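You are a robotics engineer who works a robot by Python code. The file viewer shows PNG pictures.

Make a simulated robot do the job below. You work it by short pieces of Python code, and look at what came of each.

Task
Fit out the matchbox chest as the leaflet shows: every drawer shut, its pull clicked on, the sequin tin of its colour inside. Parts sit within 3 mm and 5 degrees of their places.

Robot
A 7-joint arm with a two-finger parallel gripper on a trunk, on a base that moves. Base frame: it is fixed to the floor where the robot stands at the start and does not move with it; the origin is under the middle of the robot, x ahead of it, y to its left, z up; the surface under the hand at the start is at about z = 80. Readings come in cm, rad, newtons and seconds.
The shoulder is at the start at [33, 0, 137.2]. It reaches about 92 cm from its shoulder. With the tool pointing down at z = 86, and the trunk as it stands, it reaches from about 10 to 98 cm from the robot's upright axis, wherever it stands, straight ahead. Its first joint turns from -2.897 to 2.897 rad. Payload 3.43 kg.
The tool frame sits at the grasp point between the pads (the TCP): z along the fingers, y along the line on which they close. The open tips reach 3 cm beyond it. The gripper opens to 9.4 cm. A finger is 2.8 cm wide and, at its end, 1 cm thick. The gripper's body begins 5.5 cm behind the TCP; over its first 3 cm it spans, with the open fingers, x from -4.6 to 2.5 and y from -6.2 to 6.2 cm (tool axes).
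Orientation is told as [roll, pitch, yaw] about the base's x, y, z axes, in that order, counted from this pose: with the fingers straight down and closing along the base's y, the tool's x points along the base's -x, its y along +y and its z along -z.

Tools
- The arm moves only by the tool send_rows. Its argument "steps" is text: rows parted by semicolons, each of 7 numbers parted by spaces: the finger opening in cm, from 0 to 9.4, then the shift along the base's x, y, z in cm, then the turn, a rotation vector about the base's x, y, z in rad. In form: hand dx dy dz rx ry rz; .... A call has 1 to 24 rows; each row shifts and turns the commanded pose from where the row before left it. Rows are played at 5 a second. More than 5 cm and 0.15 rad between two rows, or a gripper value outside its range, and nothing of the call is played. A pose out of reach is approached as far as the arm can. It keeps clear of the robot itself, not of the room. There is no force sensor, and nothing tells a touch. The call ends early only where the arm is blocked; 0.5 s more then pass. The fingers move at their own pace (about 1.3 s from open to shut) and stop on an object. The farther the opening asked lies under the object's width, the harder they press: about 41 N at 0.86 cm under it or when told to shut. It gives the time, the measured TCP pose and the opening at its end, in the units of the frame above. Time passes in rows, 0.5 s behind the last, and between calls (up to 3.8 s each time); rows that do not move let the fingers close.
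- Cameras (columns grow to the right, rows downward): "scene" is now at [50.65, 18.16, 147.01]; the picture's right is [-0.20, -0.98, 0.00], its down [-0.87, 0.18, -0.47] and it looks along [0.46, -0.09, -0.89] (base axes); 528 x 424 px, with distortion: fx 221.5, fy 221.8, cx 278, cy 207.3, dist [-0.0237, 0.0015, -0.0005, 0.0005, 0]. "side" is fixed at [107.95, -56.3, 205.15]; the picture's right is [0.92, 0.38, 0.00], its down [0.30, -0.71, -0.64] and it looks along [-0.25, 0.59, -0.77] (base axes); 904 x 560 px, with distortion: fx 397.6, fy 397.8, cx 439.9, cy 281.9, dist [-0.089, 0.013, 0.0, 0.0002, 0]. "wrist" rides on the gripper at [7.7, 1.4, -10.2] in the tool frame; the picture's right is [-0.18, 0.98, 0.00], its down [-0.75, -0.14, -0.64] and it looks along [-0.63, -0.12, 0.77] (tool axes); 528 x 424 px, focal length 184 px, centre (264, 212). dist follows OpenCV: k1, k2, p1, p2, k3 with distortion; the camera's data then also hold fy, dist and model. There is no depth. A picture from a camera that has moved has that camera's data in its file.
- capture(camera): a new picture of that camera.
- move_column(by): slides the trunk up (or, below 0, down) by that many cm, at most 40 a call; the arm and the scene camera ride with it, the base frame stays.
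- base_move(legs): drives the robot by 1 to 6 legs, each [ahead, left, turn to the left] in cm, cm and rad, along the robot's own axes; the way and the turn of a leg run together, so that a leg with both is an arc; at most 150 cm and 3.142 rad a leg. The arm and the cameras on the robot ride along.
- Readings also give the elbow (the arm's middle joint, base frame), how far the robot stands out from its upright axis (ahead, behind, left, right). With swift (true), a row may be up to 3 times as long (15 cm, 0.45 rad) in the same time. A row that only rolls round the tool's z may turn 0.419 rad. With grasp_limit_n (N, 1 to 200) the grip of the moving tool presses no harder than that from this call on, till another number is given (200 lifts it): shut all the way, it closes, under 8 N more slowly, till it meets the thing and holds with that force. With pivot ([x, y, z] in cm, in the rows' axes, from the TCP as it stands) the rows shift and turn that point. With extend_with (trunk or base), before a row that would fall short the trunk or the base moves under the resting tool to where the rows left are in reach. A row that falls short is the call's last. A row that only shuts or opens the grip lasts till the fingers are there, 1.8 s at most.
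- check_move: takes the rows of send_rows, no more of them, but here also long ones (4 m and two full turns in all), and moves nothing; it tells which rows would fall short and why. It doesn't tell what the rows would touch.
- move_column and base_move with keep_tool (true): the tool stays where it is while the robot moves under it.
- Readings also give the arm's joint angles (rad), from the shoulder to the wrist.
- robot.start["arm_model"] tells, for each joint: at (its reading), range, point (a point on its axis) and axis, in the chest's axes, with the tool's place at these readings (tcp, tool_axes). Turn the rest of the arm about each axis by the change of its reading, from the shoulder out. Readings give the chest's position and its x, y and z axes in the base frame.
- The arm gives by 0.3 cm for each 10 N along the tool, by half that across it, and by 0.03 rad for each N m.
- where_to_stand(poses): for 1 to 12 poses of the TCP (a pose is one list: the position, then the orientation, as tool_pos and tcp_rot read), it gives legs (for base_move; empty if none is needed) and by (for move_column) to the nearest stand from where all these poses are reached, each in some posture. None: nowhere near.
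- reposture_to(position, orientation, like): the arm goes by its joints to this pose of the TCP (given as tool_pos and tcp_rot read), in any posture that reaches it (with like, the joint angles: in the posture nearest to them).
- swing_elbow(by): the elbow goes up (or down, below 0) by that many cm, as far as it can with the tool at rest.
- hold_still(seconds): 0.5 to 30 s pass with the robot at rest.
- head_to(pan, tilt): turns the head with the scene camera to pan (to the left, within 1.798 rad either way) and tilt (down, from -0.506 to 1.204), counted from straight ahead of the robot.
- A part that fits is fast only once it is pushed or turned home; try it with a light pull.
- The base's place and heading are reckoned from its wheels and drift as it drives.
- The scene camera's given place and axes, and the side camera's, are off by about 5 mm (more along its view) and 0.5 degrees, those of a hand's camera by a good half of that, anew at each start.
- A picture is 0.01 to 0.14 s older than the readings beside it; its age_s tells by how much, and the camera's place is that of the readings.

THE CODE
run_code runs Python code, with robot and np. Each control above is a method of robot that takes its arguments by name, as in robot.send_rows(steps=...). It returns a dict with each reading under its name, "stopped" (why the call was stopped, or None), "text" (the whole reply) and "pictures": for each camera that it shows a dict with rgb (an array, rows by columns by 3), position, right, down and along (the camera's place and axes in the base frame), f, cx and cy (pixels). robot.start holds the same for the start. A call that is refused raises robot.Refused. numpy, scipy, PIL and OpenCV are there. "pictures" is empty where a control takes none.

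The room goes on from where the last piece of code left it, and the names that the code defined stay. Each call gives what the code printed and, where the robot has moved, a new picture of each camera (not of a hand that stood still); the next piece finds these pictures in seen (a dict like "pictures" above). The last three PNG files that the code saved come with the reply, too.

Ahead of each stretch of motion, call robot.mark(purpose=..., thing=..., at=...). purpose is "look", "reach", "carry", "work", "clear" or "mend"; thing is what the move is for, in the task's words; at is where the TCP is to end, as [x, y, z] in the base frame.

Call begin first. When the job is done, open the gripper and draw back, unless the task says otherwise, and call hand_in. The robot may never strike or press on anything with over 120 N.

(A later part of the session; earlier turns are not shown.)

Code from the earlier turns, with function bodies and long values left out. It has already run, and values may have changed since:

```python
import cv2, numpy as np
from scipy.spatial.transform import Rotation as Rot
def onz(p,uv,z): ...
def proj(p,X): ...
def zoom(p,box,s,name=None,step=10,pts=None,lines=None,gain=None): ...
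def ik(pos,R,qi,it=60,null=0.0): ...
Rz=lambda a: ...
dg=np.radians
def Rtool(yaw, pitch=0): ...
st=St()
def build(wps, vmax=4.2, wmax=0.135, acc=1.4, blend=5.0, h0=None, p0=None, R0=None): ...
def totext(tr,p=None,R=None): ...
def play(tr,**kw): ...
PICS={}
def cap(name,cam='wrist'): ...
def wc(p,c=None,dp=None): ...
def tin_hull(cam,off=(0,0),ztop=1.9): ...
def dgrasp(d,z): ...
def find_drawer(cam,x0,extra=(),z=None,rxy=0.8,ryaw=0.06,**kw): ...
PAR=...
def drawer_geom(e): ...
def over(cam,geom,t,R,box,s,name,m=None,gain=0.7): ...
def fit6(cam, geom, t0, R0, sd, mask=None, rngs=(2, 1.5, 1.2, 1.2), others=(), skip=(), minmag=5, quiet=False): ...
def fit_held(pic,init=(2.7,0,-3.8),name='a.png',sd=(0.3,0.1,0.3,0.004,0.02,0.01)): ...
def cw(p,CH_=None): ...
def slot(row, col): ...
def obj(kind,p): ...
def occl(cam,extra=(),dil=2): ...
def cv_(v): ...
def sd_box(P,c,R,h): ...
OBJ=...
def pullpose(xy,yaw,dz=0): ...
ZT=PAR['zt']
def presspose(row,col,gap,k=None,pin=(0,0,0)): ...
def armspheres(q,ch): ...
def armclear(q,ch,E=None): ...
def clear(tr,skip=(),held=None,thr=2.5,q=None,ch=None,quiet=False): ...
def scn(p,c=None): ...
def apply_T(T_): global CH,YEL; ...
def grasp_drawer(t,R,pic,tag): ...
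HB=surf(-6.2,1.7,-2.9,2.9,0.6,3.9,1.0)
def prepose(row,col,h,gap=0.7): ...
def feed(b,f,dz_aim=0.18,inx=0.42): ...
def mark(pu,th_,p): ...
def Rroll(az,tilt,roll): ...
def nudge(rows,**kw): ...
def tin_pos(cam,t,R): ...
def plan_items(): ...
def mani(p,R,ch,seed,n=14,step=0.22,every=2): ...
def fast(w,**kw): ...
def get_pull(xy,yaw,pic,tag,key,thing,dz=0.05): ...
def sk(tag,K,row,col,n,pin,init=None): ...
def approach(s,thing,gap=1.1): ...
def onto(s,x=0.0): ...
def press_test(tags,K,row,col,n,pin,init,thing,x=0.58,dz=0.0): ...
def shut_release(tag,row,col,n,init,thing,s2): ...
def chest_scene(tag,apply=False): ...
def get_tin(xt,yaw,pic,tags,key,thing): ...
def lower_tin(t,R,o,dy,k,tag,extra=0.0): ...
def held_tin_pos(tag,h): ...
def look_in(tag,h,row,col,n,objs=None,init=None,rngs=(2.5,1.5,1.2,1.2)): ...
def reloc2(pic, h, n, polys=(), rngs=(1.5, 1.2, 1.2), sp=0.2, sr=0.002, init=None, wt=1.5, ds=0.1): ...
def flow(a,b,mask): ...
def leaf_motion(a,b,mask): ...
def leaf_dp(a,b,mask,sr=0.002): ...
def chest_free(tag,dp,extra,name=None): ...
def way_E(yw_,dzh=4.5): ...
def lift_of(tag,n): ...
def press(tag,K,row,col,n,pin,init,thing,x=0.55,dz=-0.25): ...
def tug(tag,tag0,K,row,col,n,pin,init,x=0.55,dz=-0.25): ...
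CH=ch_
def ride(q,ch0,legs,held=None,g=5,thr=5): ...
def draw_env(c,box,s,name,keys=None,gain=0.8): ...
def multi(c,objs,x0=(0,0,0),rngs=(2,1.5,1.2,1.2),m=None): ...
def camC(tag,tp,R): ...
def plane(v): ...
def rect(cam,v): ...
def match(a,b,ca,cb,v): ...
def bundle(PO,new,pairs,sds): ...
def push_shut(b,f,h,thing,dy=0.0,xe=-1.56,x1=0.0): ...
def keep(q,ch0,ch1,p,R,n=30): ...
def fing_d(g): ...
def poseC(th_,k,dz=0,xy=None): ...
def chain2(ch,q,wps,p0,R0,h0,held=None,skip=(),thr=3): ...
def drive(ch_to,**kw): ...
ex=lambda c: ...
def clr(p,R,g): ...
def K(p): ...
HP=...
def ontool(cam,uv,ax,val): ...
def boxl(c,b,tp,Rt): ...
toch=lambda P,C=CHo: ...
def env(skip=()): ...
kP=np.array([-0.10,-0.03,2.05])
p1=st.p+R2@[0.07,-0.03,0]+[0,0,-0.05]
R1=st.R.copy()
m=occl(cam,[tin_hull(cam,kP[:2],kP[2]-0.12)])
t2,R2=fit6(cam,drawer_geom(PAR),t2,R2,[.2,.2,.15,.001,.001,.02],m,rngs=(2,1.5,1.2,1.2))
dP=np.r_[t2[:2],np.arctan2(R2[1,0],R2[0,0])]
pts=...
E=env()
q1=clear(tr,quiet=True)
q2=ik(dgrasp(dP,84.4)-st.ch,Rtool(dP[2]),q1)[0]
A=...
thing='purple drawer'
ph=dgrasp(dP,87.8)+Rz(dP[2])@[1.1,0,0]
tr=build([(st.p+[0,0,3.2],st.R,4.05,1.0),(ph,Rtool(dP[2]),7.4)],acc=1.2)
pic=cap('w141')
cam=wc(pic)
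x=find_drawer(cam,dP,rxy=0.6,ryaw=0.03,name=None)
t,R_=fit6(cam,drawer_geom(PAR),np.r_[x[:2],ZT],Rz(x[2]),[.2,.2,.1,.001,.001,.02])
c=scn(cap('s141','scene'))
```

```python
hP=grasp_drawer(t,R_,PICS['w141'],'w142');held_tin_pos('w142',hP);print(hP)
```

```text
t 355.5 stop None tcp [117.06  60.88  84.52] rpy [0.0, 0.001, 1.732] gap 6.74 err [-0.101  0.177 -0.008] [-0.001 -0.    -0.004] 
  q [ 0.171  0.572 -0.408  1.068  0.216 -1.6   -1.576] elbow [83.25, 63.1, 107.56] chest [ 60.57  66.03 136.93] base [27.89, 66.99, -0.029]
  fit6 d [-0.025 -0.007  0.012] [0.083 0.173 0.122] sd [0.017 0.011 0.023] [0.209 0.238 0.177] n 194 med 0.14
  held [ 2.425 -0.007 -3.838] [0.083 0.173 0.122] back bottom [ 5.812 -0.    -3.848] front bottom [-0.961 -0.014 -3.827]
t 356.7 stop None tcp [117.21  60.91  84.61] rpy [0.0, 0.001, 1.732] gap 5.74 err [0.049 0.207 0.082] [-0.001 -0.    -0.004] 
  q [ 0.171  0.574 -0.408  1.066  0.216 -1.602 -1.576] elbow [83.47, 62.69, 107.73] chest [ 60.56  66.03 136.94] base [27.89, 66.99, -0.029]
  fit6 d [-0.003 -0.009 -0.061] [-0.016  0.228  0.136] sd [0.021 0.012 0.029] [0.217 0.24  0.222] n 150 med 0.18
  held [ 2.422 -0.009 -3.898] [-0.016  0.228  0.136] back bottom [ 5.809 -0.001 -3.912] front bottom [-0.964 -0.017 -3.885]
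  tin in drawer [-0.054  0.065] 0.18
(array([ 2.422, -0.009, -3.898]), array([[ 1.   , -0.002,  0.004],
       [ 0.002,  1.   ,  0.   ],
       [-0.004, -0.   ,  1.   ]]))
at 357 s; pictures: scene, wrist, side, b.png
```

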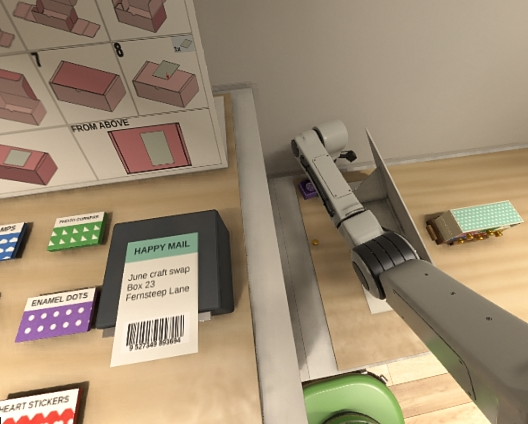

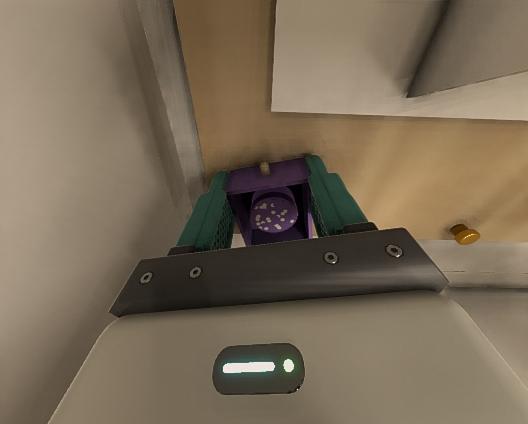

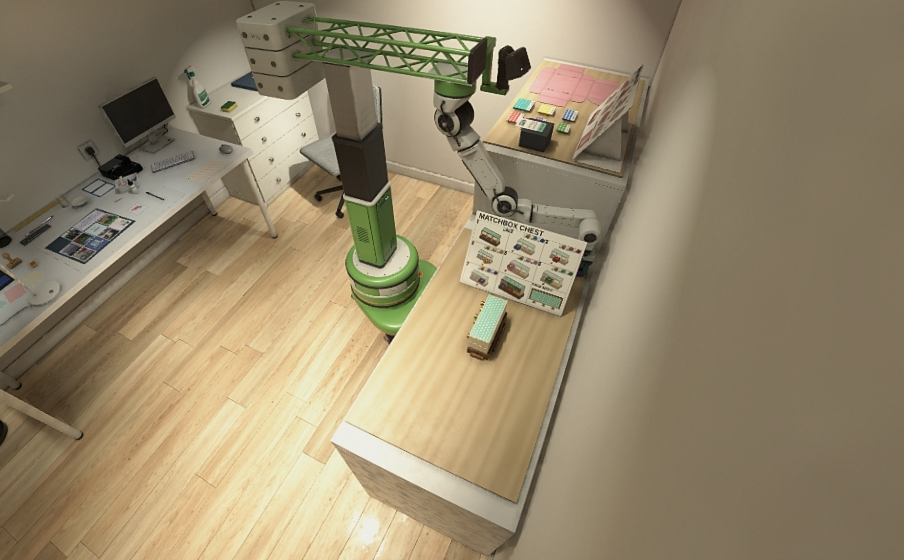

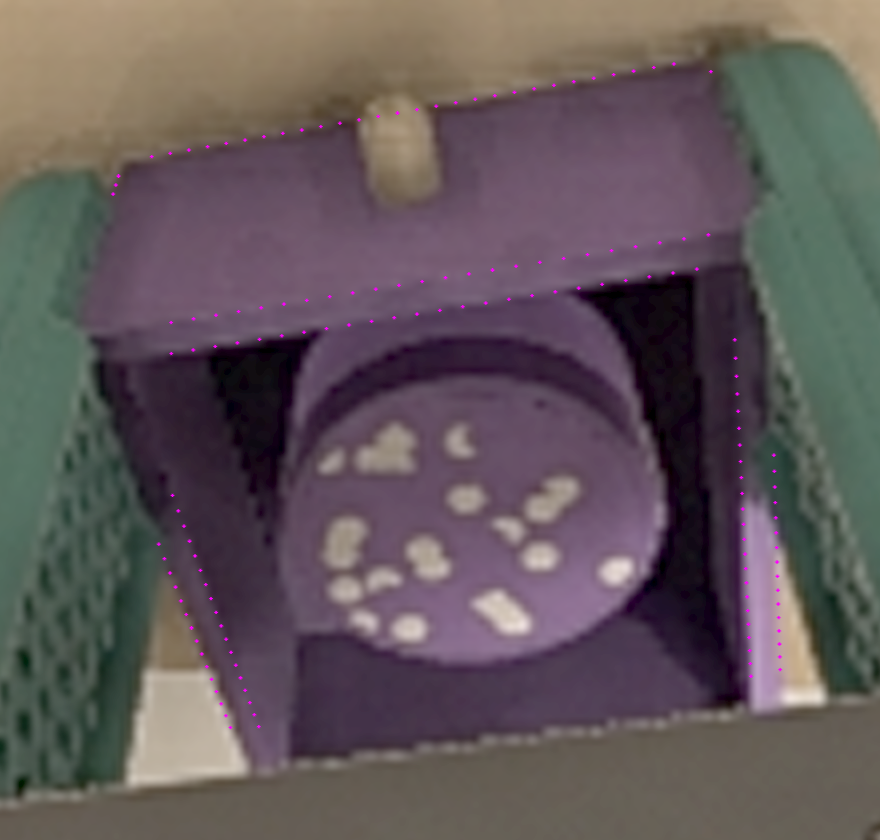

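```python
OBJ.pop('purple',None);OBJ['F']=('p',np.array([97.9,67.35]))
p0=st.p.copy();R0_=st.R.copy()
pS=np.array([st.ch[0]+23.5,65.6,87.6]);RS=Rtool(dg(0),dg(2))
wo=[(p0+[-0.3,0.9,1.8],R0_,0,1.5),(np.array([112,64.2,88]),Rtool(dg(85)),0,4),(np.array([97,65.2,88]),Rtool(dg(25),dg(1)),0,6),(pS,RS,0)]
tro=build(wo,acc=1.1,vmax=3.6,h0=0);tr5=[(5.75,p,R) for h,p,R in tro];qS=clear(tr5,held=HB,thr=4);clear(tr5[3:],held=HB,thr=4)
pre,Rpre=prepose(1,2,hP[0],gap=0.8);print(pre)
for sx,sy in((42.5,56),(42.5,52),(40,54)):
    ch1=np.array([sx,sy,st.ch[2]]);print('stand',ch1)
    ride(qS,st.ch,[[sx-st.ch[0],0],[0,sy-st.ch[1]]],held=HB,g=5.75,thr=6)
    pa=pS+ch1-st.ch
    wi=[(np.array([66,33,88.5]),Rtool(dg(-3),dg(1)),5.75,10),(pre+cv_([-4,0,0]),Rpre,5.75,4),(pre,Rpre,5.75)]
    q2=chain2(ch1,qS,wi,pa,RS,5.75,held=HB,thr=4)
    pe=pre+cv_([7.0,0,0]);q3=chain2(ch1,q2,[(pe,Rpre,5.75)],pre,Rpre,5.75,skip=('chest','pull2','pull4'),thr=3)
```

```text
rows 17 ik err 0.0 margin 0.08 q [ 0.1  -0.37 -0.26  2.26 -0.1  -1.86  0.11] elbow [ 51.  68. 101.] | near: held-table 0.7@0, arm-leaflet 1.1@0, fing-table 1.6@0, held-F 1.9@9, body-wall 2.7@0, fing-F 2.8@8, cam-leaflet 3.0@0, held-leafbase 3.0@0, arm-wall 3.2@0, fing-wall 3.2@0, fing-leafbase 3.3@0, cam-prop0 3.9@2, arm-cabinet 4.8@4, arm-prop1 7.8@1
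  rows 14 ik err 0.0 margin 0.08 q [ 0.1  -0.37 -0.26  2.26 -0.1  -1.86  0.11] elbow [ 51.  68. 101.] | near: held-F 1.9@6, fing-F 2.8@5, arm-leaflet 3.0@0, held-table 3.0@13, fing-table 3.9@13, arm-cabinet 4.8@1
[80.803 14.044 91.349]
stand [ 42.5   56.   136.94]
  ride to [ 42.5   56.   136.94] hand [66.  55.6 87.6] held-table 3.0@1, held-leafbase 3.7@50, fing-table 3.9@1, arm-leaflet 4.4@49, body-leaflet 4.6@50, fing-leafbase 4.9@11, arm-cabinet 5.1@1, fing-prop1 5.7@1
  rows 15 ik err 0.0 margin 0.04 q [ 0.6   0.61  0.21  1.19 -0.12 -1.78 -0.73] elbow [ 62.  42. 109.] | near: held-chest 0.4@14, held-leaflet 0.9@4, held-pull2 1.4@13, held-pull4 2.5@14, held-pull1 2.9@14, body-leaflet 2.9@3, held-table 3.0@0, held-leafbase 3.7@1, fing-pull4 3.8@14, fing-table 3.9@0, held-plinth 4.0@14, arm-leaflet 4.3@3
  rows 5 ik err 0.0 margin 0.24 q [ 0.6   0.79  0.11  0.85 -0.08 -1.64 -0.62] elbow [ 66.  39. 113.] | near: fing-pull1 2.8@2
stand [ 42.5   52.   136.94]
  ride to [ 42.5   52.   136.94] hand [66.  51.6 87.6] held-table 3.0@1, body-leaflet 3.3@50, held-leafbase 3.5@50, fing-table 3.9@1, arm-leaflet 4.4@42, held-leaflet 4.8@50, fing-leafbase 4.9@11, arm-cabinet 5.1@1, fing-prop1 5.7@1
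  rows 14 ik err 0.0 margin 0.03 q [ 0.52  0.52  0.21  1.34 -0.11 -1.84 -0.68] elbow [ 61.  41. 107.] | near: held-chest 0.4@13, held-leaflet 1.0@3, held-pull2 1.4@12, held-pull4 2.5@13, held-pull1 2.9@13, body-leaflet 3.0@2, held-table 3.0@0, held-leafbase 3.6@0, fing-pull4 3.8@13, held-plinth 4.0@13, fing-table 4.0@0, arm-leaflet 4.3@0
  rows 5 ik err 0.0 margin 0.17 q [ 0.53  0.68  0.12  1.05 -0.08 -1.72 -0.57] elbow [ 65.  38. 111.] | near: fing-pull1 2.8@2
stand [ 40.    54.   136.94]
  ride to [ 40.    54.   136.94] hand [63.5 53.6 87.6] held-table 3.0@1, fing-table 3.9@1, arm-leaflet 4.5@12, fing-leafbase 4.9@10, arm-cabinet 5.1@1, held-leafbase 5.1@10, fing-prop1 5.7@1
  rows 14 ik err 0.0 margin 0.04 q [ 0.57  0.61  0.15  1.18 -0.09 -1.78 -0.66] elbow [ 60.  40. 109.] | near: held-chest 0.4@13, held-leaflet 1.3@4, held-pull2 1.4@12, held-pull4 2.5@12, held-pull1 2.9@12, held-table 3.1@0, fing-pull4 3.8@13, held-plinth 4.0@13, fing-table 4.0@0, arm-leaflet 6.1@2
  rows 5 ik err 0.0 margin 0.24 q [ 0.58  0.81  0.06  0.82 -0.04 -1.62 -0.55] elbow [ 64.  38. 114.] | near: fing-pull1 2.8@2
at 357 s; pictures: none, as the robot has not moved
```

```python
wo=[(p0+[-0.3,0.9,1.9],R0_,0,1.5),(np.array([112,64.2,88.2]),Rtool(dg(85)),0,4),(np.array([97,65.2,88.2]),Rtool(dg(25),dg(1.5)),0,6),(pS,Rtool(dg(0),dg(2)),0)]
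tro=build(wo,acc=1.1,vmax=3.6,h0=0)
mark('carry',thing,pre);play(tro)
cap('w143');h_=fit_held(PICS['w143'],tuple(hP[0]),name='b.png');held_tin_pos('w143',h_)
ride(st.q,st.ch,[[40-st.ch[0],0.3],[0,52.5-st.ch[1]]],held=HB,g=5.75,thr=7)
```

```text
t 360.5 stop None tcp [84.01 65.5  87.55] rpy [-0.005, -0.032, 0.002] gap 5.74 err [-0.05 -0.1  -0.05] [-0.005  0.003  0.002] 
  q [ 0.075 -0.375 -0.269  2.257 -0.112 -1.861  0.112] elbow [50.68, 68.05, 100.97] chest [ 60.55  66.03 136.94] base [27.89, 66.99, -0.029]
  fit6 d [-0.026 -0.008 -0.043] [-0.006  0.365  0.098] sd [0.021 0.011 0.028] [0.216 0.24  0.22 ] n 151 med 0.13
  held [ 2.447 -0.017 -3.941] [-0.006  0.365  0.098] back bottom [ 5.833 -0.011 -3.963] front bottom [-0.94  -0.023 -3.92 ]
  tin in drawer [0.06  0.018] 0.16
  ride to [ 40.    52.8  136.94] hand [63.4 53.1 87.6] held-table 2.9@1, fing-table 3.8@1, arm-cabinet 4.3@1, held-leafbase 5.4@50, fing-leafbase 5.5@10, arm-leaflet 5.5@12, body-leaflet 6.0@50, fing-prop1 6.3@1, held-prop1 6.9@1, held-F 6.9@1
at 360 s; pictures: scene, wrist, side, b.png
```

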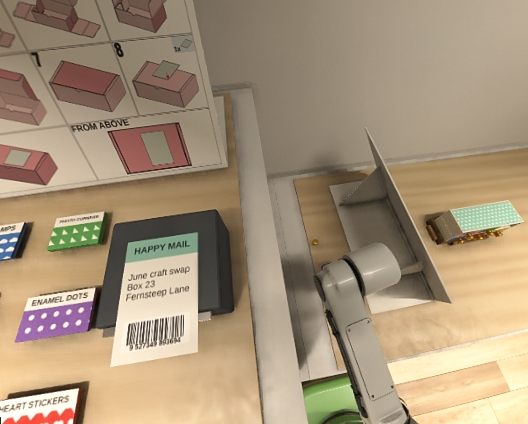

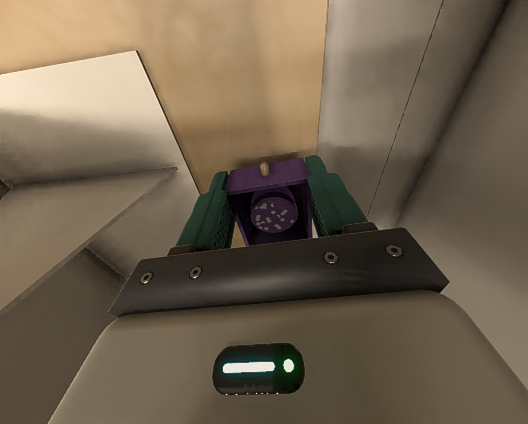

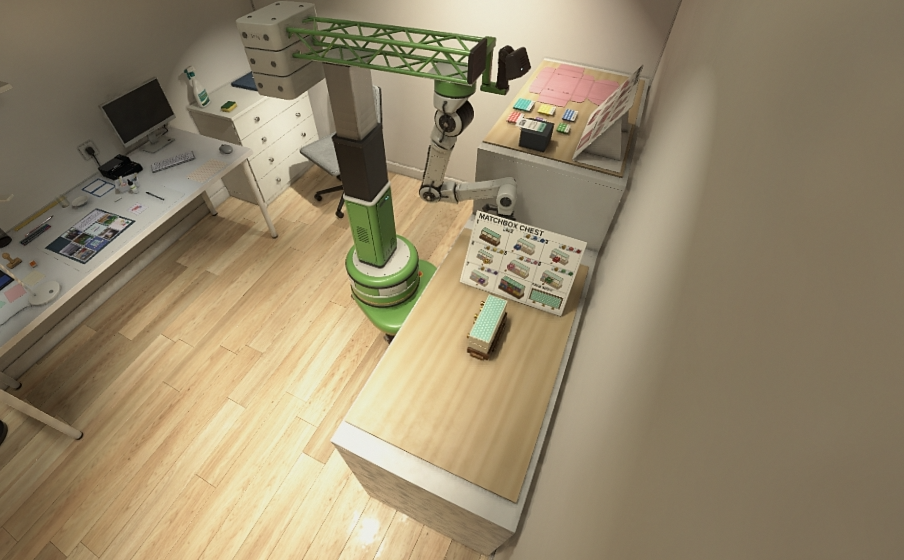

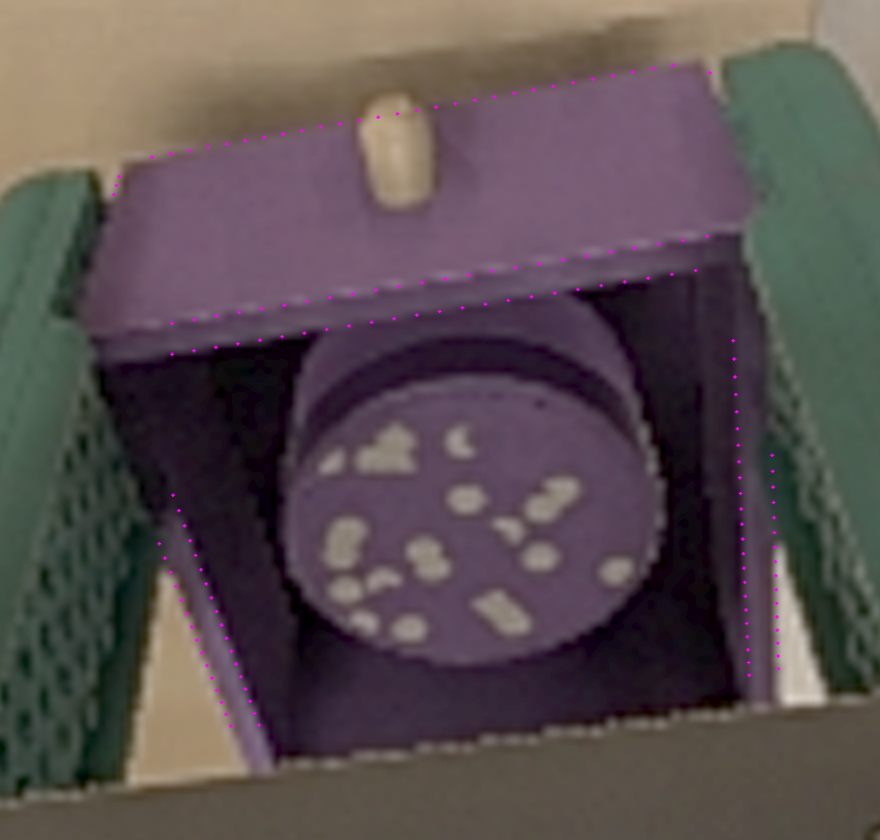

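```python
hP=(np.array([2.435,-0.013,-3.92]),hP[1]);pre,Rpre=prepose(1,2,hP[0],gap=0.8);xF=OBJ['F'][1]
def simF(ch1,azF=5,verbose=True):
    pa=st.p+ch1-st.ch
    wi=[(np.array([62.5,33,88.]),Rtool(dg(-3),dg(3)),5.75,10),(pre+cv_([-5,0,0]),Rpre,5.75,4),(pre,Rpre,5.75)]
    q2=chain2(ch1,st.q,wi,pa,st.R,5.75,held=HB,thr=3)
    pe=cw([-1.58,slot(1,2)[0],10.55]);q3=chain2(ch1,q2,[(pe,Rpre,2.6)],pre,Rpre,2.6,skip=('chest','pull2','pull4'),thr=2)
    ph,Rh=pullpose(xF,dg(180+azF),4.5)
    wF=[(pe+cv_([-3,0,0.3]),Rpre,2.6,2),(np.array([69,30,90.]),Rroll(-5,20,50),3,8),(np.array([67,58,89.]),Rroll(10,35,130),3,8),(np.array([80,66.5,88.5]),Rroll(azF,45,175),3.5,8),(ph,Rh,3.5)]
    q4=chain2(ch1,q3,wF,pe,Rpre,2.6,thr=4)
    pg,_=pullpose(xF,dg(180+azF),0);q5=chain2(ch1,q4,[(pg,Rh,3)],ph,Rh,3.5,skip=('F',),thr=3)
    pp,Rp=presspose(1,2,2.3)
    wB=[(pg+[-1,0,3],Rh,1.5,3),(np.array([80,66.5,88.5]),Rroll(azF,45,175),1.5,8),(np.array([68,58,89.]),Rroll(5,45,130),1.5,8),(np.array([69,30,90.]),Rroll(-5,45,50),1.5,8),(pp+cv_([-4,0,0.25]),Rp,1.5,4),(pp,Rp,1.5)]
    q6=chain2(ch1,q5,wB,pg,Rh,1.5,skip=('F',),held=HP,thr=4)
for ch1 in([40,53,st.ch[2]],[38,56,st.ch[2]],[40,57,st.ch[2]]):
    print(ch1);simF(np.array(ch1,float))
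```

```text
[40, 53, np.float64(136.94)]
  rows 15 ik err 0.0 margin 0.05 q [ 0.52  0.59  0.21  1.21 -0.12 -1.79 -0.67] elbow [ 60.  40. 108.] | near: held-chest 0.4@14, held-pull2 1.5@13, held-pull4 2.5@13, held-pull1 2.9@13, arm-leaflet 6.9@0
  rows 4 ik err 0.0 margin 0.23 q [ 0.53  0.72  0.14  0.97 -0.09 -1.69 -0.59] elbow [ 63.  39. 112.] | near: 
  rows 32 ik err 0.0 margin 0.2 q [-0.38  0.2  -0.07  1.48 -0.3  -0.95 -2.69] elbow [ 50.  57. 101.] | near: fing-chest 0.9@0, fing-leaflet 1.5@13, fing-pull2 2.3@0, cam-leaflet 2.5@22, fing-pull4 2.9@0, fing-F 3.4@30, fing-pull1 3.9@0, arm-cabinet 5.6@31, arm-leaflet 5.6@27
  rows 4 ik err 0.0 margin 0.31 q [-0.42  0.2  -0.02  1.34 -0.34 -0.81 -2.65] elbow [ 50.  58. 101.] | near: fing-table 0.3@3, arm-cabinet 5.6@0, arm-leaflet 6.8@0
  rows 32 ik err 0.0 margin 0.28 q [ 0.31  0.34  0.7   1.58  0.41 -1.37 -0.95] elbow [ 54.  46. 103.] | near: held-table 0.9@0, fing-table 1.2@0, fing-leaflet 1.3@17, held-leaflet 1.6@17, held-pull2 2.0@31, held-chest 2.3@31, fing-chest 2.6@31, fing-pull2 2.8@31, cam-leaflet 3.0@7, fing-pull4 3.7@31, arm-cabinet 5.8@0, arm-leaflet 6.0@3
[38, 56, np.float64(136.94)]
  rows 15 ik err 0.0 margin 0.07 q [ 0.59  0.71  0.16  1.   -0.11 -1.7  -0.66] elbow [ 60.  41. 111.] | near: held-chest 0.4@14, held-pull2 1.5@13, held-pull4 2.5@13, held-pull1 2.9@13
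  rows 4 ik err 0.0 margin 0.32 q [ 0.6   0.87  0.08  0.68 -0.06 -1.55 -0.58] elbow [ 63.  38. 116.] | near: 
  rows 32 ik err 0.0 margin 0.2 q [-0.36  0.23  0.    1.45 -0.24 -0.93 -2.8 ] elbow [ 49.  60. 102.] | near: fing-chest 0.9@0, fing-leaflet 1.5@13, fing-pull2 2.3@0, cam-leaflet 2.5@22, fing-pull4 2.9@0, fing-F 3.4@30, fing-pull1 3.9@0, arm-cabinet 5.3@31, arm-leaflet 5.6@27
  rows 4 ik err 0.0 margin 0.21 q [-0.41  0.24  0.06  1.3  -0.27 -0.79 -2.77] elbow [ 49.  61. 102.] | near: fing-table 0.3@3, arm-cabinet 5.3@0, arm-leaflet 6.7@0
  rows 32 ik err 0.0 margin 0.22 q [ 0.42  0.45  0.62  1.42  0.39 -1.34 -1.  ] elbow [ 54.  46. 105.] | near: held-table 0.9@0, fing-table 1.2@0, fing-leaflet 1.3@17, held-leaflet 1.6@17, held-pull2 2.0@31, held-chest 2.3@31, fing-chest 2.6@31, fing-pull2 2.8@31, cam-leaflet 3.0@7, fing-pull4 3.7@31, arm-cabinet 5.4@0, arm-leaflet 5.9@3
[40, 57, np.float64(136.94)]
  rows 16 ik err 0.0 margin 0.07 q [ 0.6   0.69  0.21  1.04 -0.13 -1.72 -0.72] elbow [ 61.  42. 111.] | near: held-chest 0.4@15, held-pull2 1.5@14, held-pull4 2.5@14, held-pull1 2.9@14, arm-leaflet 7.0@0
  rows 4 ik err 0.0 margin 0.31 q [ 0.61  0.84  0.13  0.75 -0.09 -1.59 -0.63] elbow [ 64.  39. 115.] | near: 
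  rows 32 ik err 0.0 margin 0.17 q [-0.44  0.17  0.1   1.53 -0.24 -0.95 -2.83] elbow [ 49.  61. 101.] | near: fing-chest 0.9@0, fing-leaflet 1.5@13, fing-pull2 2.3@0, cam-leaflet 2.5@22, fing-pull4 2.9@0, fing-F 3.4@30, fing-pull1 3.9@0, arm-cabinet 5.2@31, arm-leaflet 5.6@27
  rows 4 ik err 0.0 margin 0.17 q [-0.49  0.18  0.16  1.39 -0.26 -0.81 -2.8 ] elbow [ 49.  61. 101.] | near: fing-table 0.3@3, arm-cabinet 5.2@0, arm-leaflet 6.7@0
  rows 32 ik err 0.0 margin 0.2 q [ 0.39  0.47  0.75  1.43  0.37 -1.4  -1.08] elbow [ 57.  47. 105.] | near: held-table 0.9@0, fing-table 1.2@0, fing-leaflet 1.3@17, held-leaflet 1.6@17, held-pull2 2.0@31, held-chest 2.3@31, fing-chest 2.6@31, fing-pull2 2.8@31, cam-leaflet 3.0@7, fing-pull4 3.7@31, arm-cabinet 5.3@0, arm-leaflet 5.9@3
at 360 s; pictures: none, as the robot has not moved
```

```python
ride(st.q,st.ch,[[41-st.ch[0],0.4],[-1.5,-12.4]],held=HB,g=5.75,thr=7)
r=drive([[41,66.4],[39.5,54]]);st.hand=0
pic=cap('s144','scene');cap('w144');c=scn(pic)
x=multi(c,[obj('c',CH)],rngs=(3,2.5,2,1.5,1.2,1.2));apply_T(x)
draw_env(c,(220,60,480,300),4,'a.png',keys=('cabinet','leaflet','leafbase','F','prop0','prop1','chest'))
h_=fit_held(PICS['w144'],tuple(hP[0]),name='b.png');held_tin_pos('w144',h_)
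```

```text
ride to [ 39.5   54.03 136.94] hand [62.9 54.3 87.6] held-table 2.9@1, fing-table 3.8@1, arm-cabinet 4.3@1, fing-leafbase 5.5@11, held-leafbase 5.5@36, arm-leaflet 5.5@12, fing-prop1 6.3@1, body-leaflet 6.8@50, held-prop1 6.9@1, held-F 6.9@1
  legs [[-19.55, -0.2, 0], [-1.14, -12.44, 0]]
t 362.9 stop None tcp [63.43 53.41 87.64] rpy [-0.003, -0.032, 0.002] gap 5.74 err [0. 0. 0.] [0. 0. 0.] 
  q [ 0.077 -0.374 -0.269  2.257 -0.11  -1.861  0.11 ] elbow [29.71, 55.87, 101.13] chest [ 39.88  53.86 137.08] base [7.42, 54.83, -0.026]
None
  multi [-0.029 -0.434] -0.21737643618663816 [(789, 0.25)]
  fit6 d [ 0.022 -0.001 -0.012] [-0.045 -0.009  0.121] sd [0.022 0.012 0.029] [0.217 0.257 0.236] n 149 med 0.19
  held [ 2.457 -0.014 -3.932] [-0.045 -0.009  0.121] back bottom [ 5.844 -0.006 -3.931] front bottom [-0.929 -0.021 -3.932]
  tin in drawer [0.05  0.013] 0.19
at 363 s; pictures: scene, wrist, side, a.png, b.png
```

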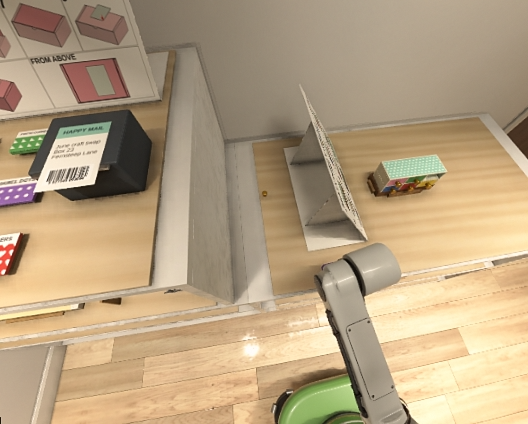

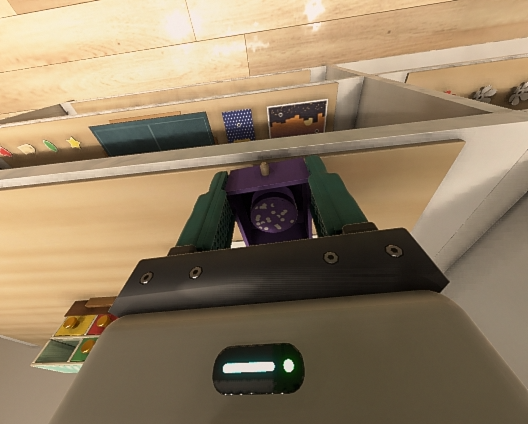

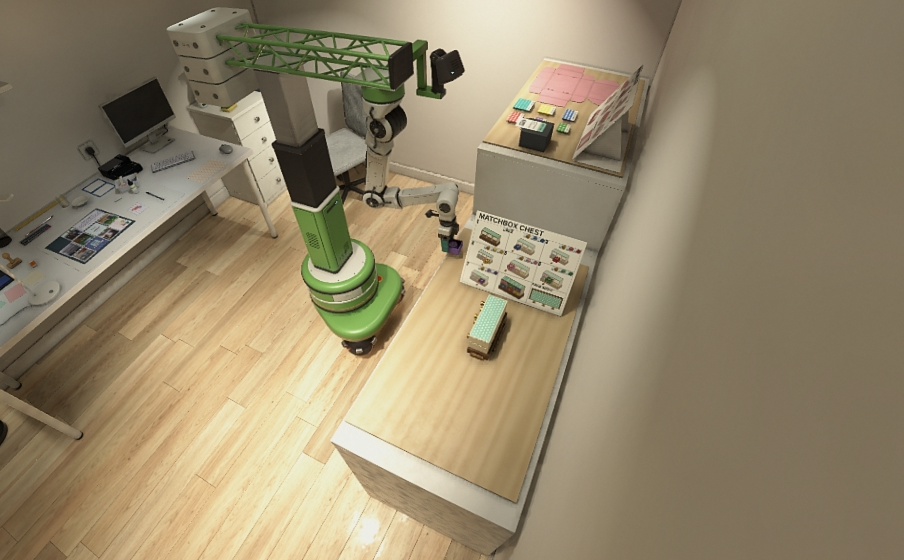

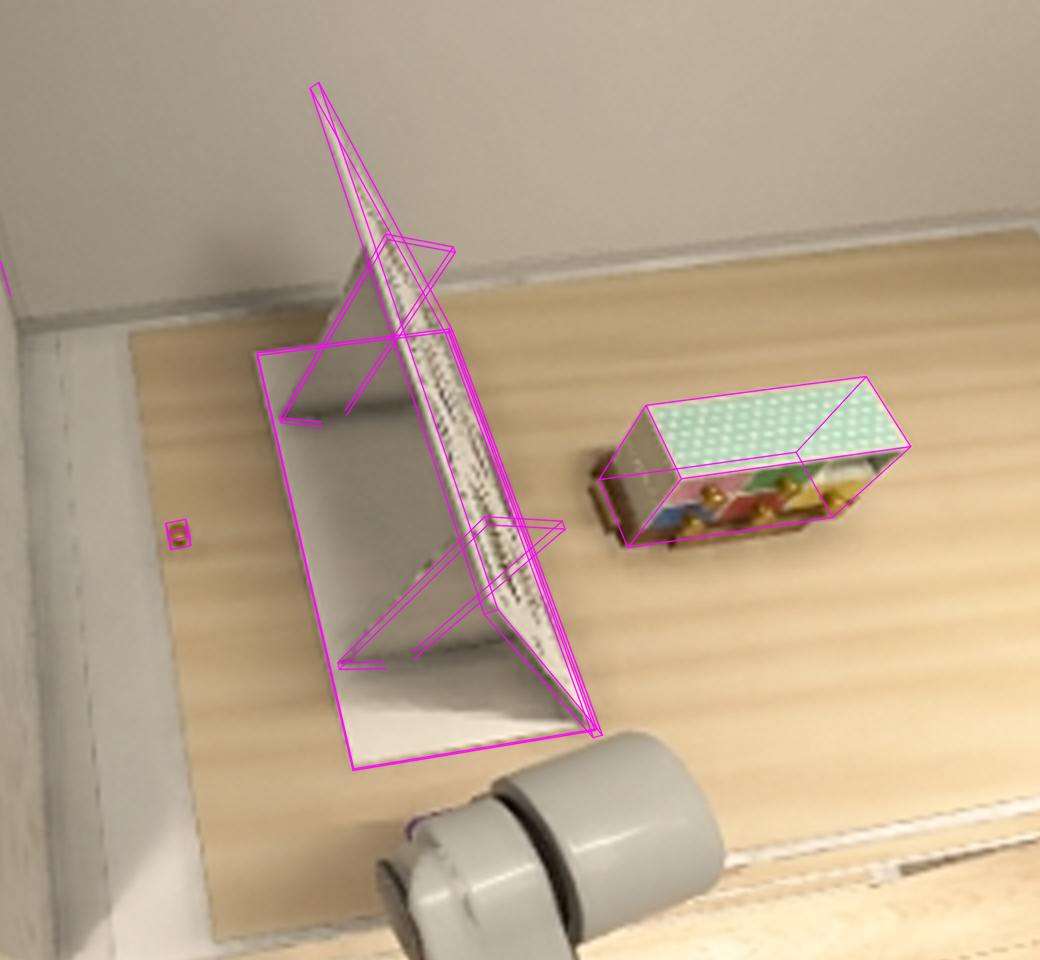

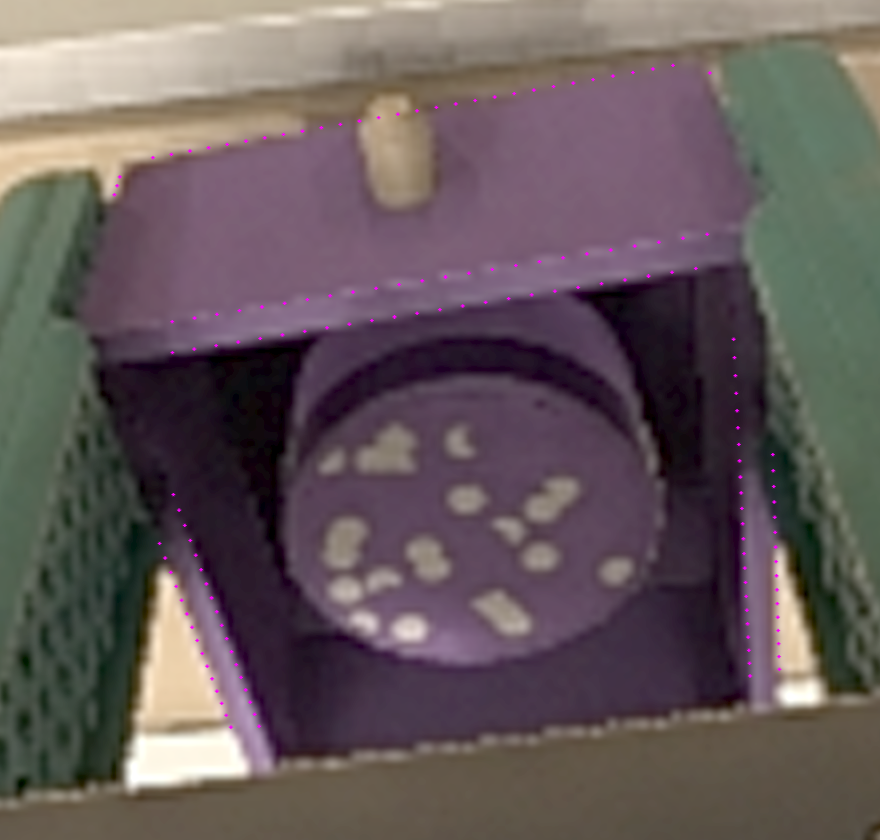

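```python
hP=(np.array([2.447,-0.014,-3.93]),Rot.from_rotvec(dg(np.array([-0.02,0.15,0.12]))).as_matrix())
pre,Rpre=prepose(1,2,hP[0],gap=0.9)
wi=[(np.array([62.5,32,88.]),Rtool(dg(-3),dg(3)),0,10),(pre+cv_([-5.5,0,0]),Rpre,0,4),(pre,Rpre,0)]
tr=build(wi,acc=1.1,vmax=3.8,h0=0);clear([(5.75,p,R) for h,p,R in tr],held=HB,thr=4)
print(robot.check_move(steps=totext(tr))['text'])
mark('carry',thing,pre);play(tr)
cap('w145');b,f=look_in('w145',hP,1,2,5)
h_=fit_held(PICS['w145'],tuple(hP[0]),name='b.png');held_tin_pos('w145',h_)
```

```text
rows 17 ik err 0.0 margin 0.06 q [ 0.55  0.62  0.21  1.16 -0.13 -1.77 -0.68] elbow [ 60.  40. 109.] | near: held-chest 0.5@16, held-pull2 1.5@15, held-pull4 2.5@16, held-pull1 2.9@16, held-table 3.1@0, held-leaflet 3.8@5, fing-pull4 4.0@16, fing-table 4.0@0, held-plinth 4.0@16, arm-leaflet 7.1@1
every row is in reach
t 366.8 stop None tcp [80.57 13.42 91.26] rpy [0.002, -0.003, -0.064] gap 5.74 err [-0.038 -0.238 -0.12 ] [ 0.002 -0.003  0.002] 
  q [ 0.496  0.623  0.26   1.162 -0.152 -1.766 -0.7  ] elbow [60.73, 40.42, 109.15] chest [ 39.89  53.84 137.07] base [7.41, 54.8, -0.026]
  reloc [ 0.048  0.034 -0.044] [0.033 0.007 0.017] sd [0.037 0.029 0.031] [(275, 0.19)]
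  tcp in chest [-6.726 -6.403 10.554] rpy [ 0.157 -0.12   0.173]
  back [-0.885 -0.086  0.006] front [-7.658 -0.121  0.01 ]
  fit6 d [0.001 0.015 0.031] [-0.002 -0.254  0.328] sd [0.021 0.012 0.031] [0.218 0.241 0.229] n 148 med 0.17
  held [ 2.448  0.001 -3.899] [-0.002 -0.254  0.328] back bottom [ 5.835  0.02  -3.884] front bottom [-0.938 -0.018 -3.914]
  tin in drawer [0.018 0.064] 0.14
at 367 s; pictures: scene, wrist, side, a.png, b.png
```

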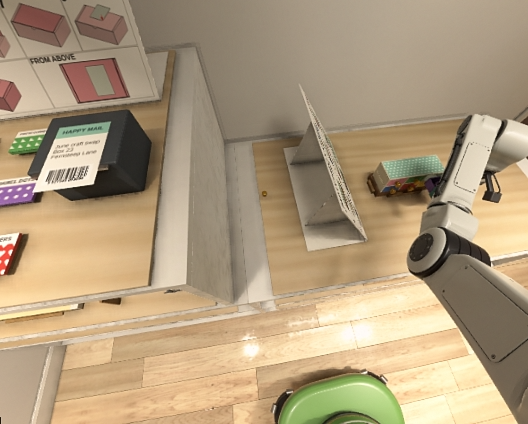

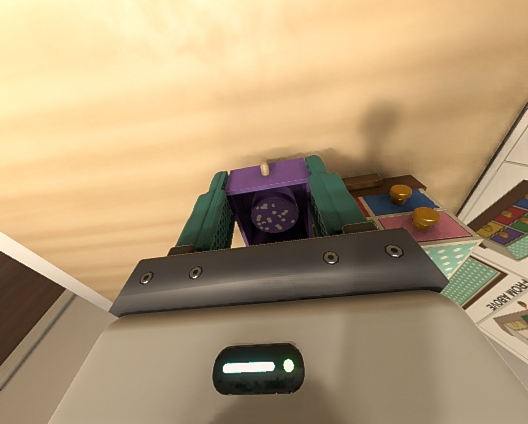

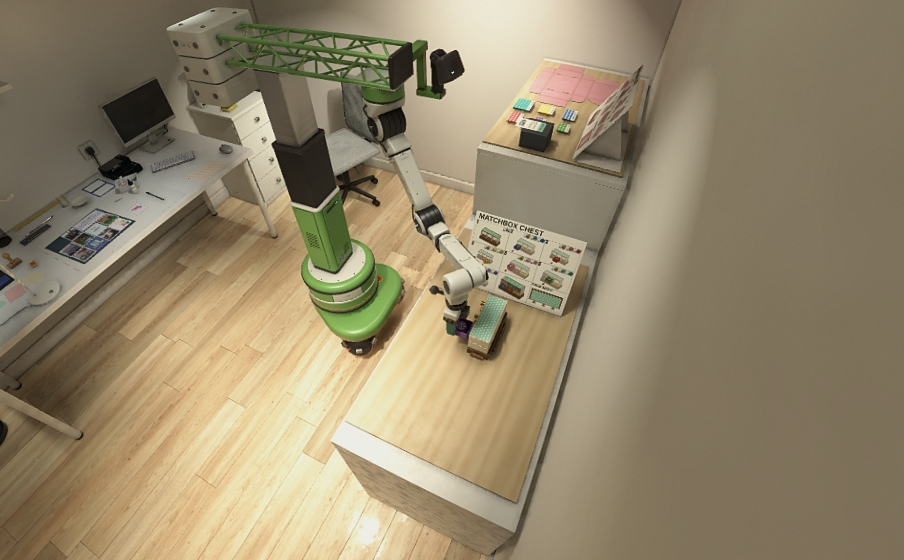

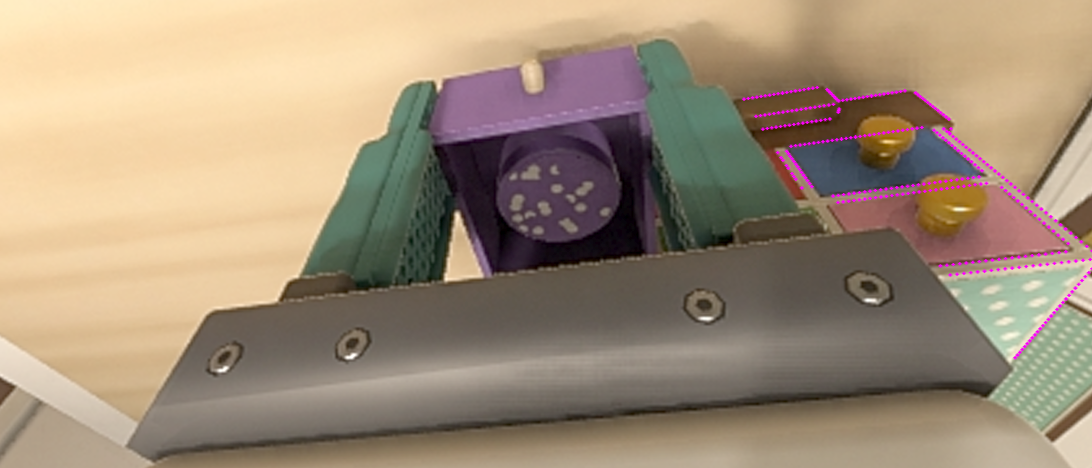

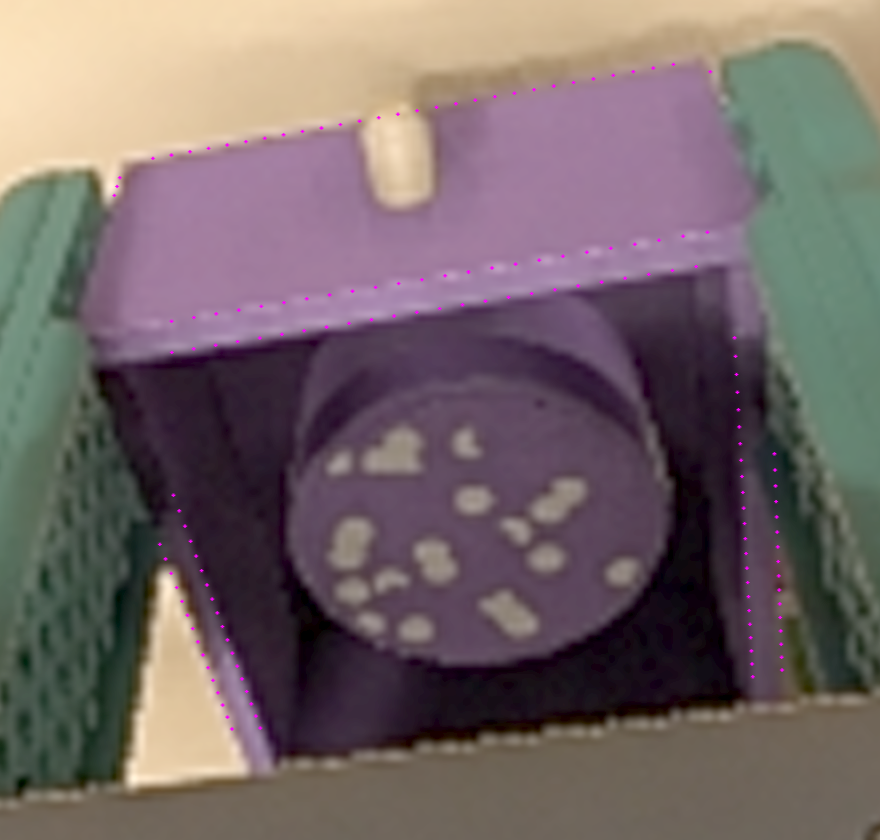

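```python
hP=(np.array([2.447,-0.009,-3.92]),Rot.from_rotvec(dg(np.array([-0.02,0.05,0.19]))).as_matrix())
b,f=look_in('w145',hP,1,2,5,init=PICS['w145']['dp'],rngs=(1.5,1.2,1.2))
mark('work',thing,st.p+cv_([5.0,0,0]))
feed(b,f,dz_aim=0.17)
cap('w146');b,f=look_in('w146',hP,1,2,5,init=PICS['w145']['dp'])
h_=fit_held(PICS['w146'],tuple(hP[0]),name='b.png');held_tin_pos('w146',h_)
```

```text
reloc [ 0.048  0.034 -0.044] [0.033 0.007 0.017] sd [0.037 0.029 0.031] [(275, 0.19)]
  tcp in chest [-6.726 -6.403 10.554] rpy [ 0.157 -0.12   0.173]
  back [-0.885 -0.077  0.022] front [-7.658 -0.12   0.014]
  dy 0.115 dz 0.148 yaw -0.36
t 367.9 stop None tcp [81.55 13.64 91.49] rpy [0.007, 0.008, -0.064] gap 5.75 err [-0.367 -0.046 -0.038] [0.008 0.008 0.009] 
  q [ 0.49   0.651  0.251  1.115 -0.154 -1.759 -0.682] elbow [61.74, 40.68, 109.51] chest [ 39.83  53.84 137.09] base [7.4, 54.8, -0.026]
  reloc [ 0.01   0.198 -0.17 ] [-0.078 -0.308  0.124] sd [0.036 0.027 0.03 ] [(297, 0.24)]
  tcp in chest [-5.752 -6.076 10.637] rpy [0.257 0.198 0.161]
  back [0.068 0.256 0.074] front [-6.705  0.214  0.103]
  fit6 d [-0.012  0.012  0.013] [-0.036 -0.154  0.428] sd [0.021 0.012 0.03 ] [0.216 0.239 0.224] n 149 med 0.15
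  held [ 2.435  0.003 -3.907] [-0.036 -0.154  0.428] back bottom [ 5.821  0.029 -3.898] front bottom [-0.951 -0.022 -3.916]
  tin in drawer [0.016 0.079] 0.22
at 368 s; pictures: scene, wrist, side, a.png, b.png
```

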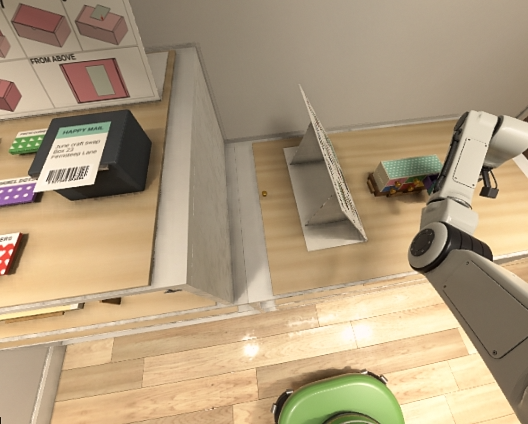

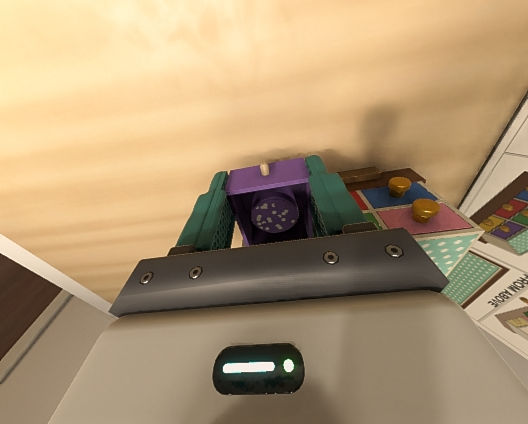

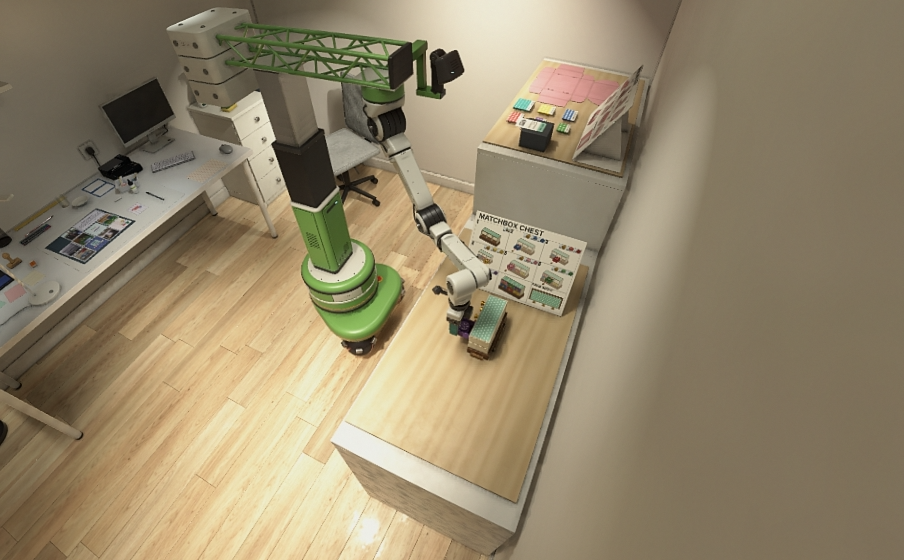

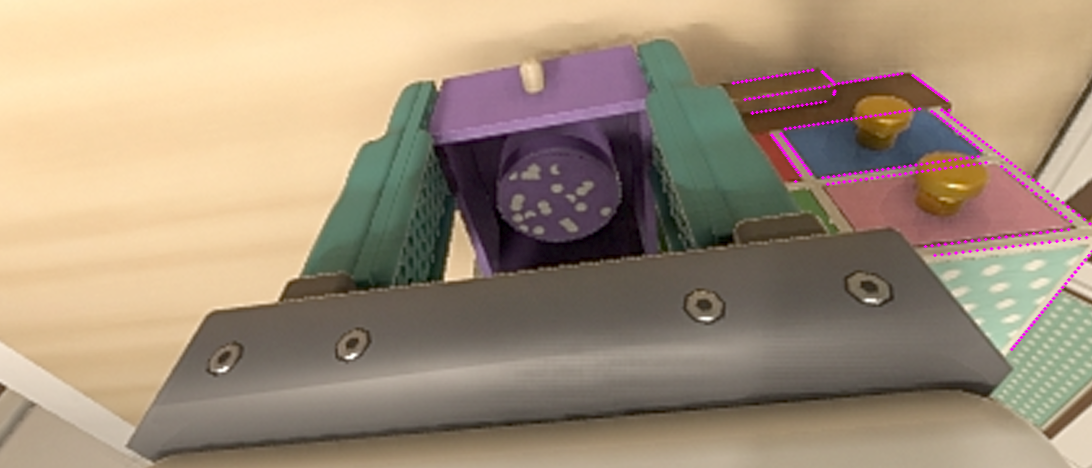

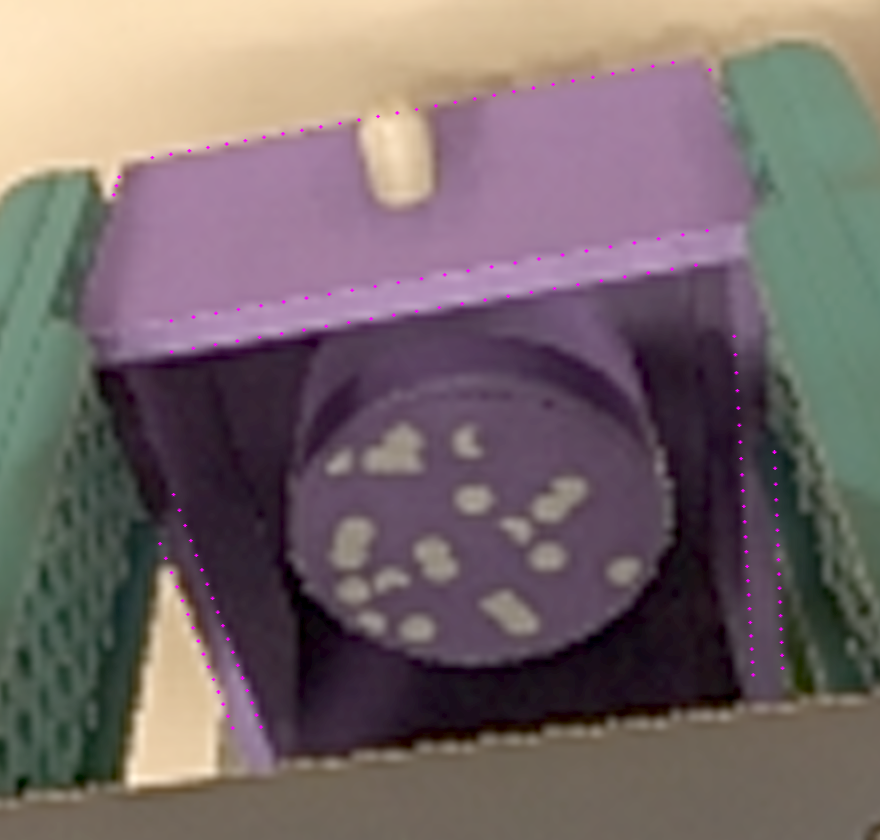

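```python
mark('mend',thing,st.p+cv_([-0.75,-0.2,0.05]))
nudge([(0,-0.3,0,0),(0,-0.6,-0.08,0.02),(0,-0.75,-0.19,0.04)])
cap('w147');b,f=look_in('w147',hP,1,2,5,init=PICS['w145']['dp'])
h_=fit_held(PICS['w147'],tuple(hP[0]),name='b.png');held_tin_pos('w147',h_)
```

```text
t 369.0 stop None tcp [81.32 13.55 91.52] rpy [0.0, -0.002, -0.072] gap 5.73 err [ 0.164  0.004 -0.048] [-0.    -0.002  0.001] 
  q [ 0.492  0.639  0.257  1.143 -0.152 -1.761 -0.682] elbow [61.35, 40.28, 109.26] chest [ 39.9   53.84 137.07] base [7.42, 54.8, -0.026]
  reloc [ 0.069  0.044 -0.06 ] [0.028 0.009 0.033] sd [0.035 0.022 0.03 ] [(316, 0.18)]
  tcp in chest [-6.089 -6.27  10.808] rpy [ 0.105 -0.127 -0.489]
  back [-0.247 -0.015  0.278] front [-7.02   0.021  0.268]
  fit6 d [-0.015  0.021  0.013] [-0.042 -0.262  0.619] sd [0.02  0.012 0.03 ] [0.217 0.237 0.224] n 149 med 0.16
  held [ 2.432  0.012 -3.907] [-0.042 -0.262  0.619] back bottom [ 5.818  0.048 -3.892] front bottom [-0.954 -0.025 -3.923]
  tin in drawer [0.037 0.084] 0.21
at 369 s; pictures: scene, wrist, side, a.png, b.png
```

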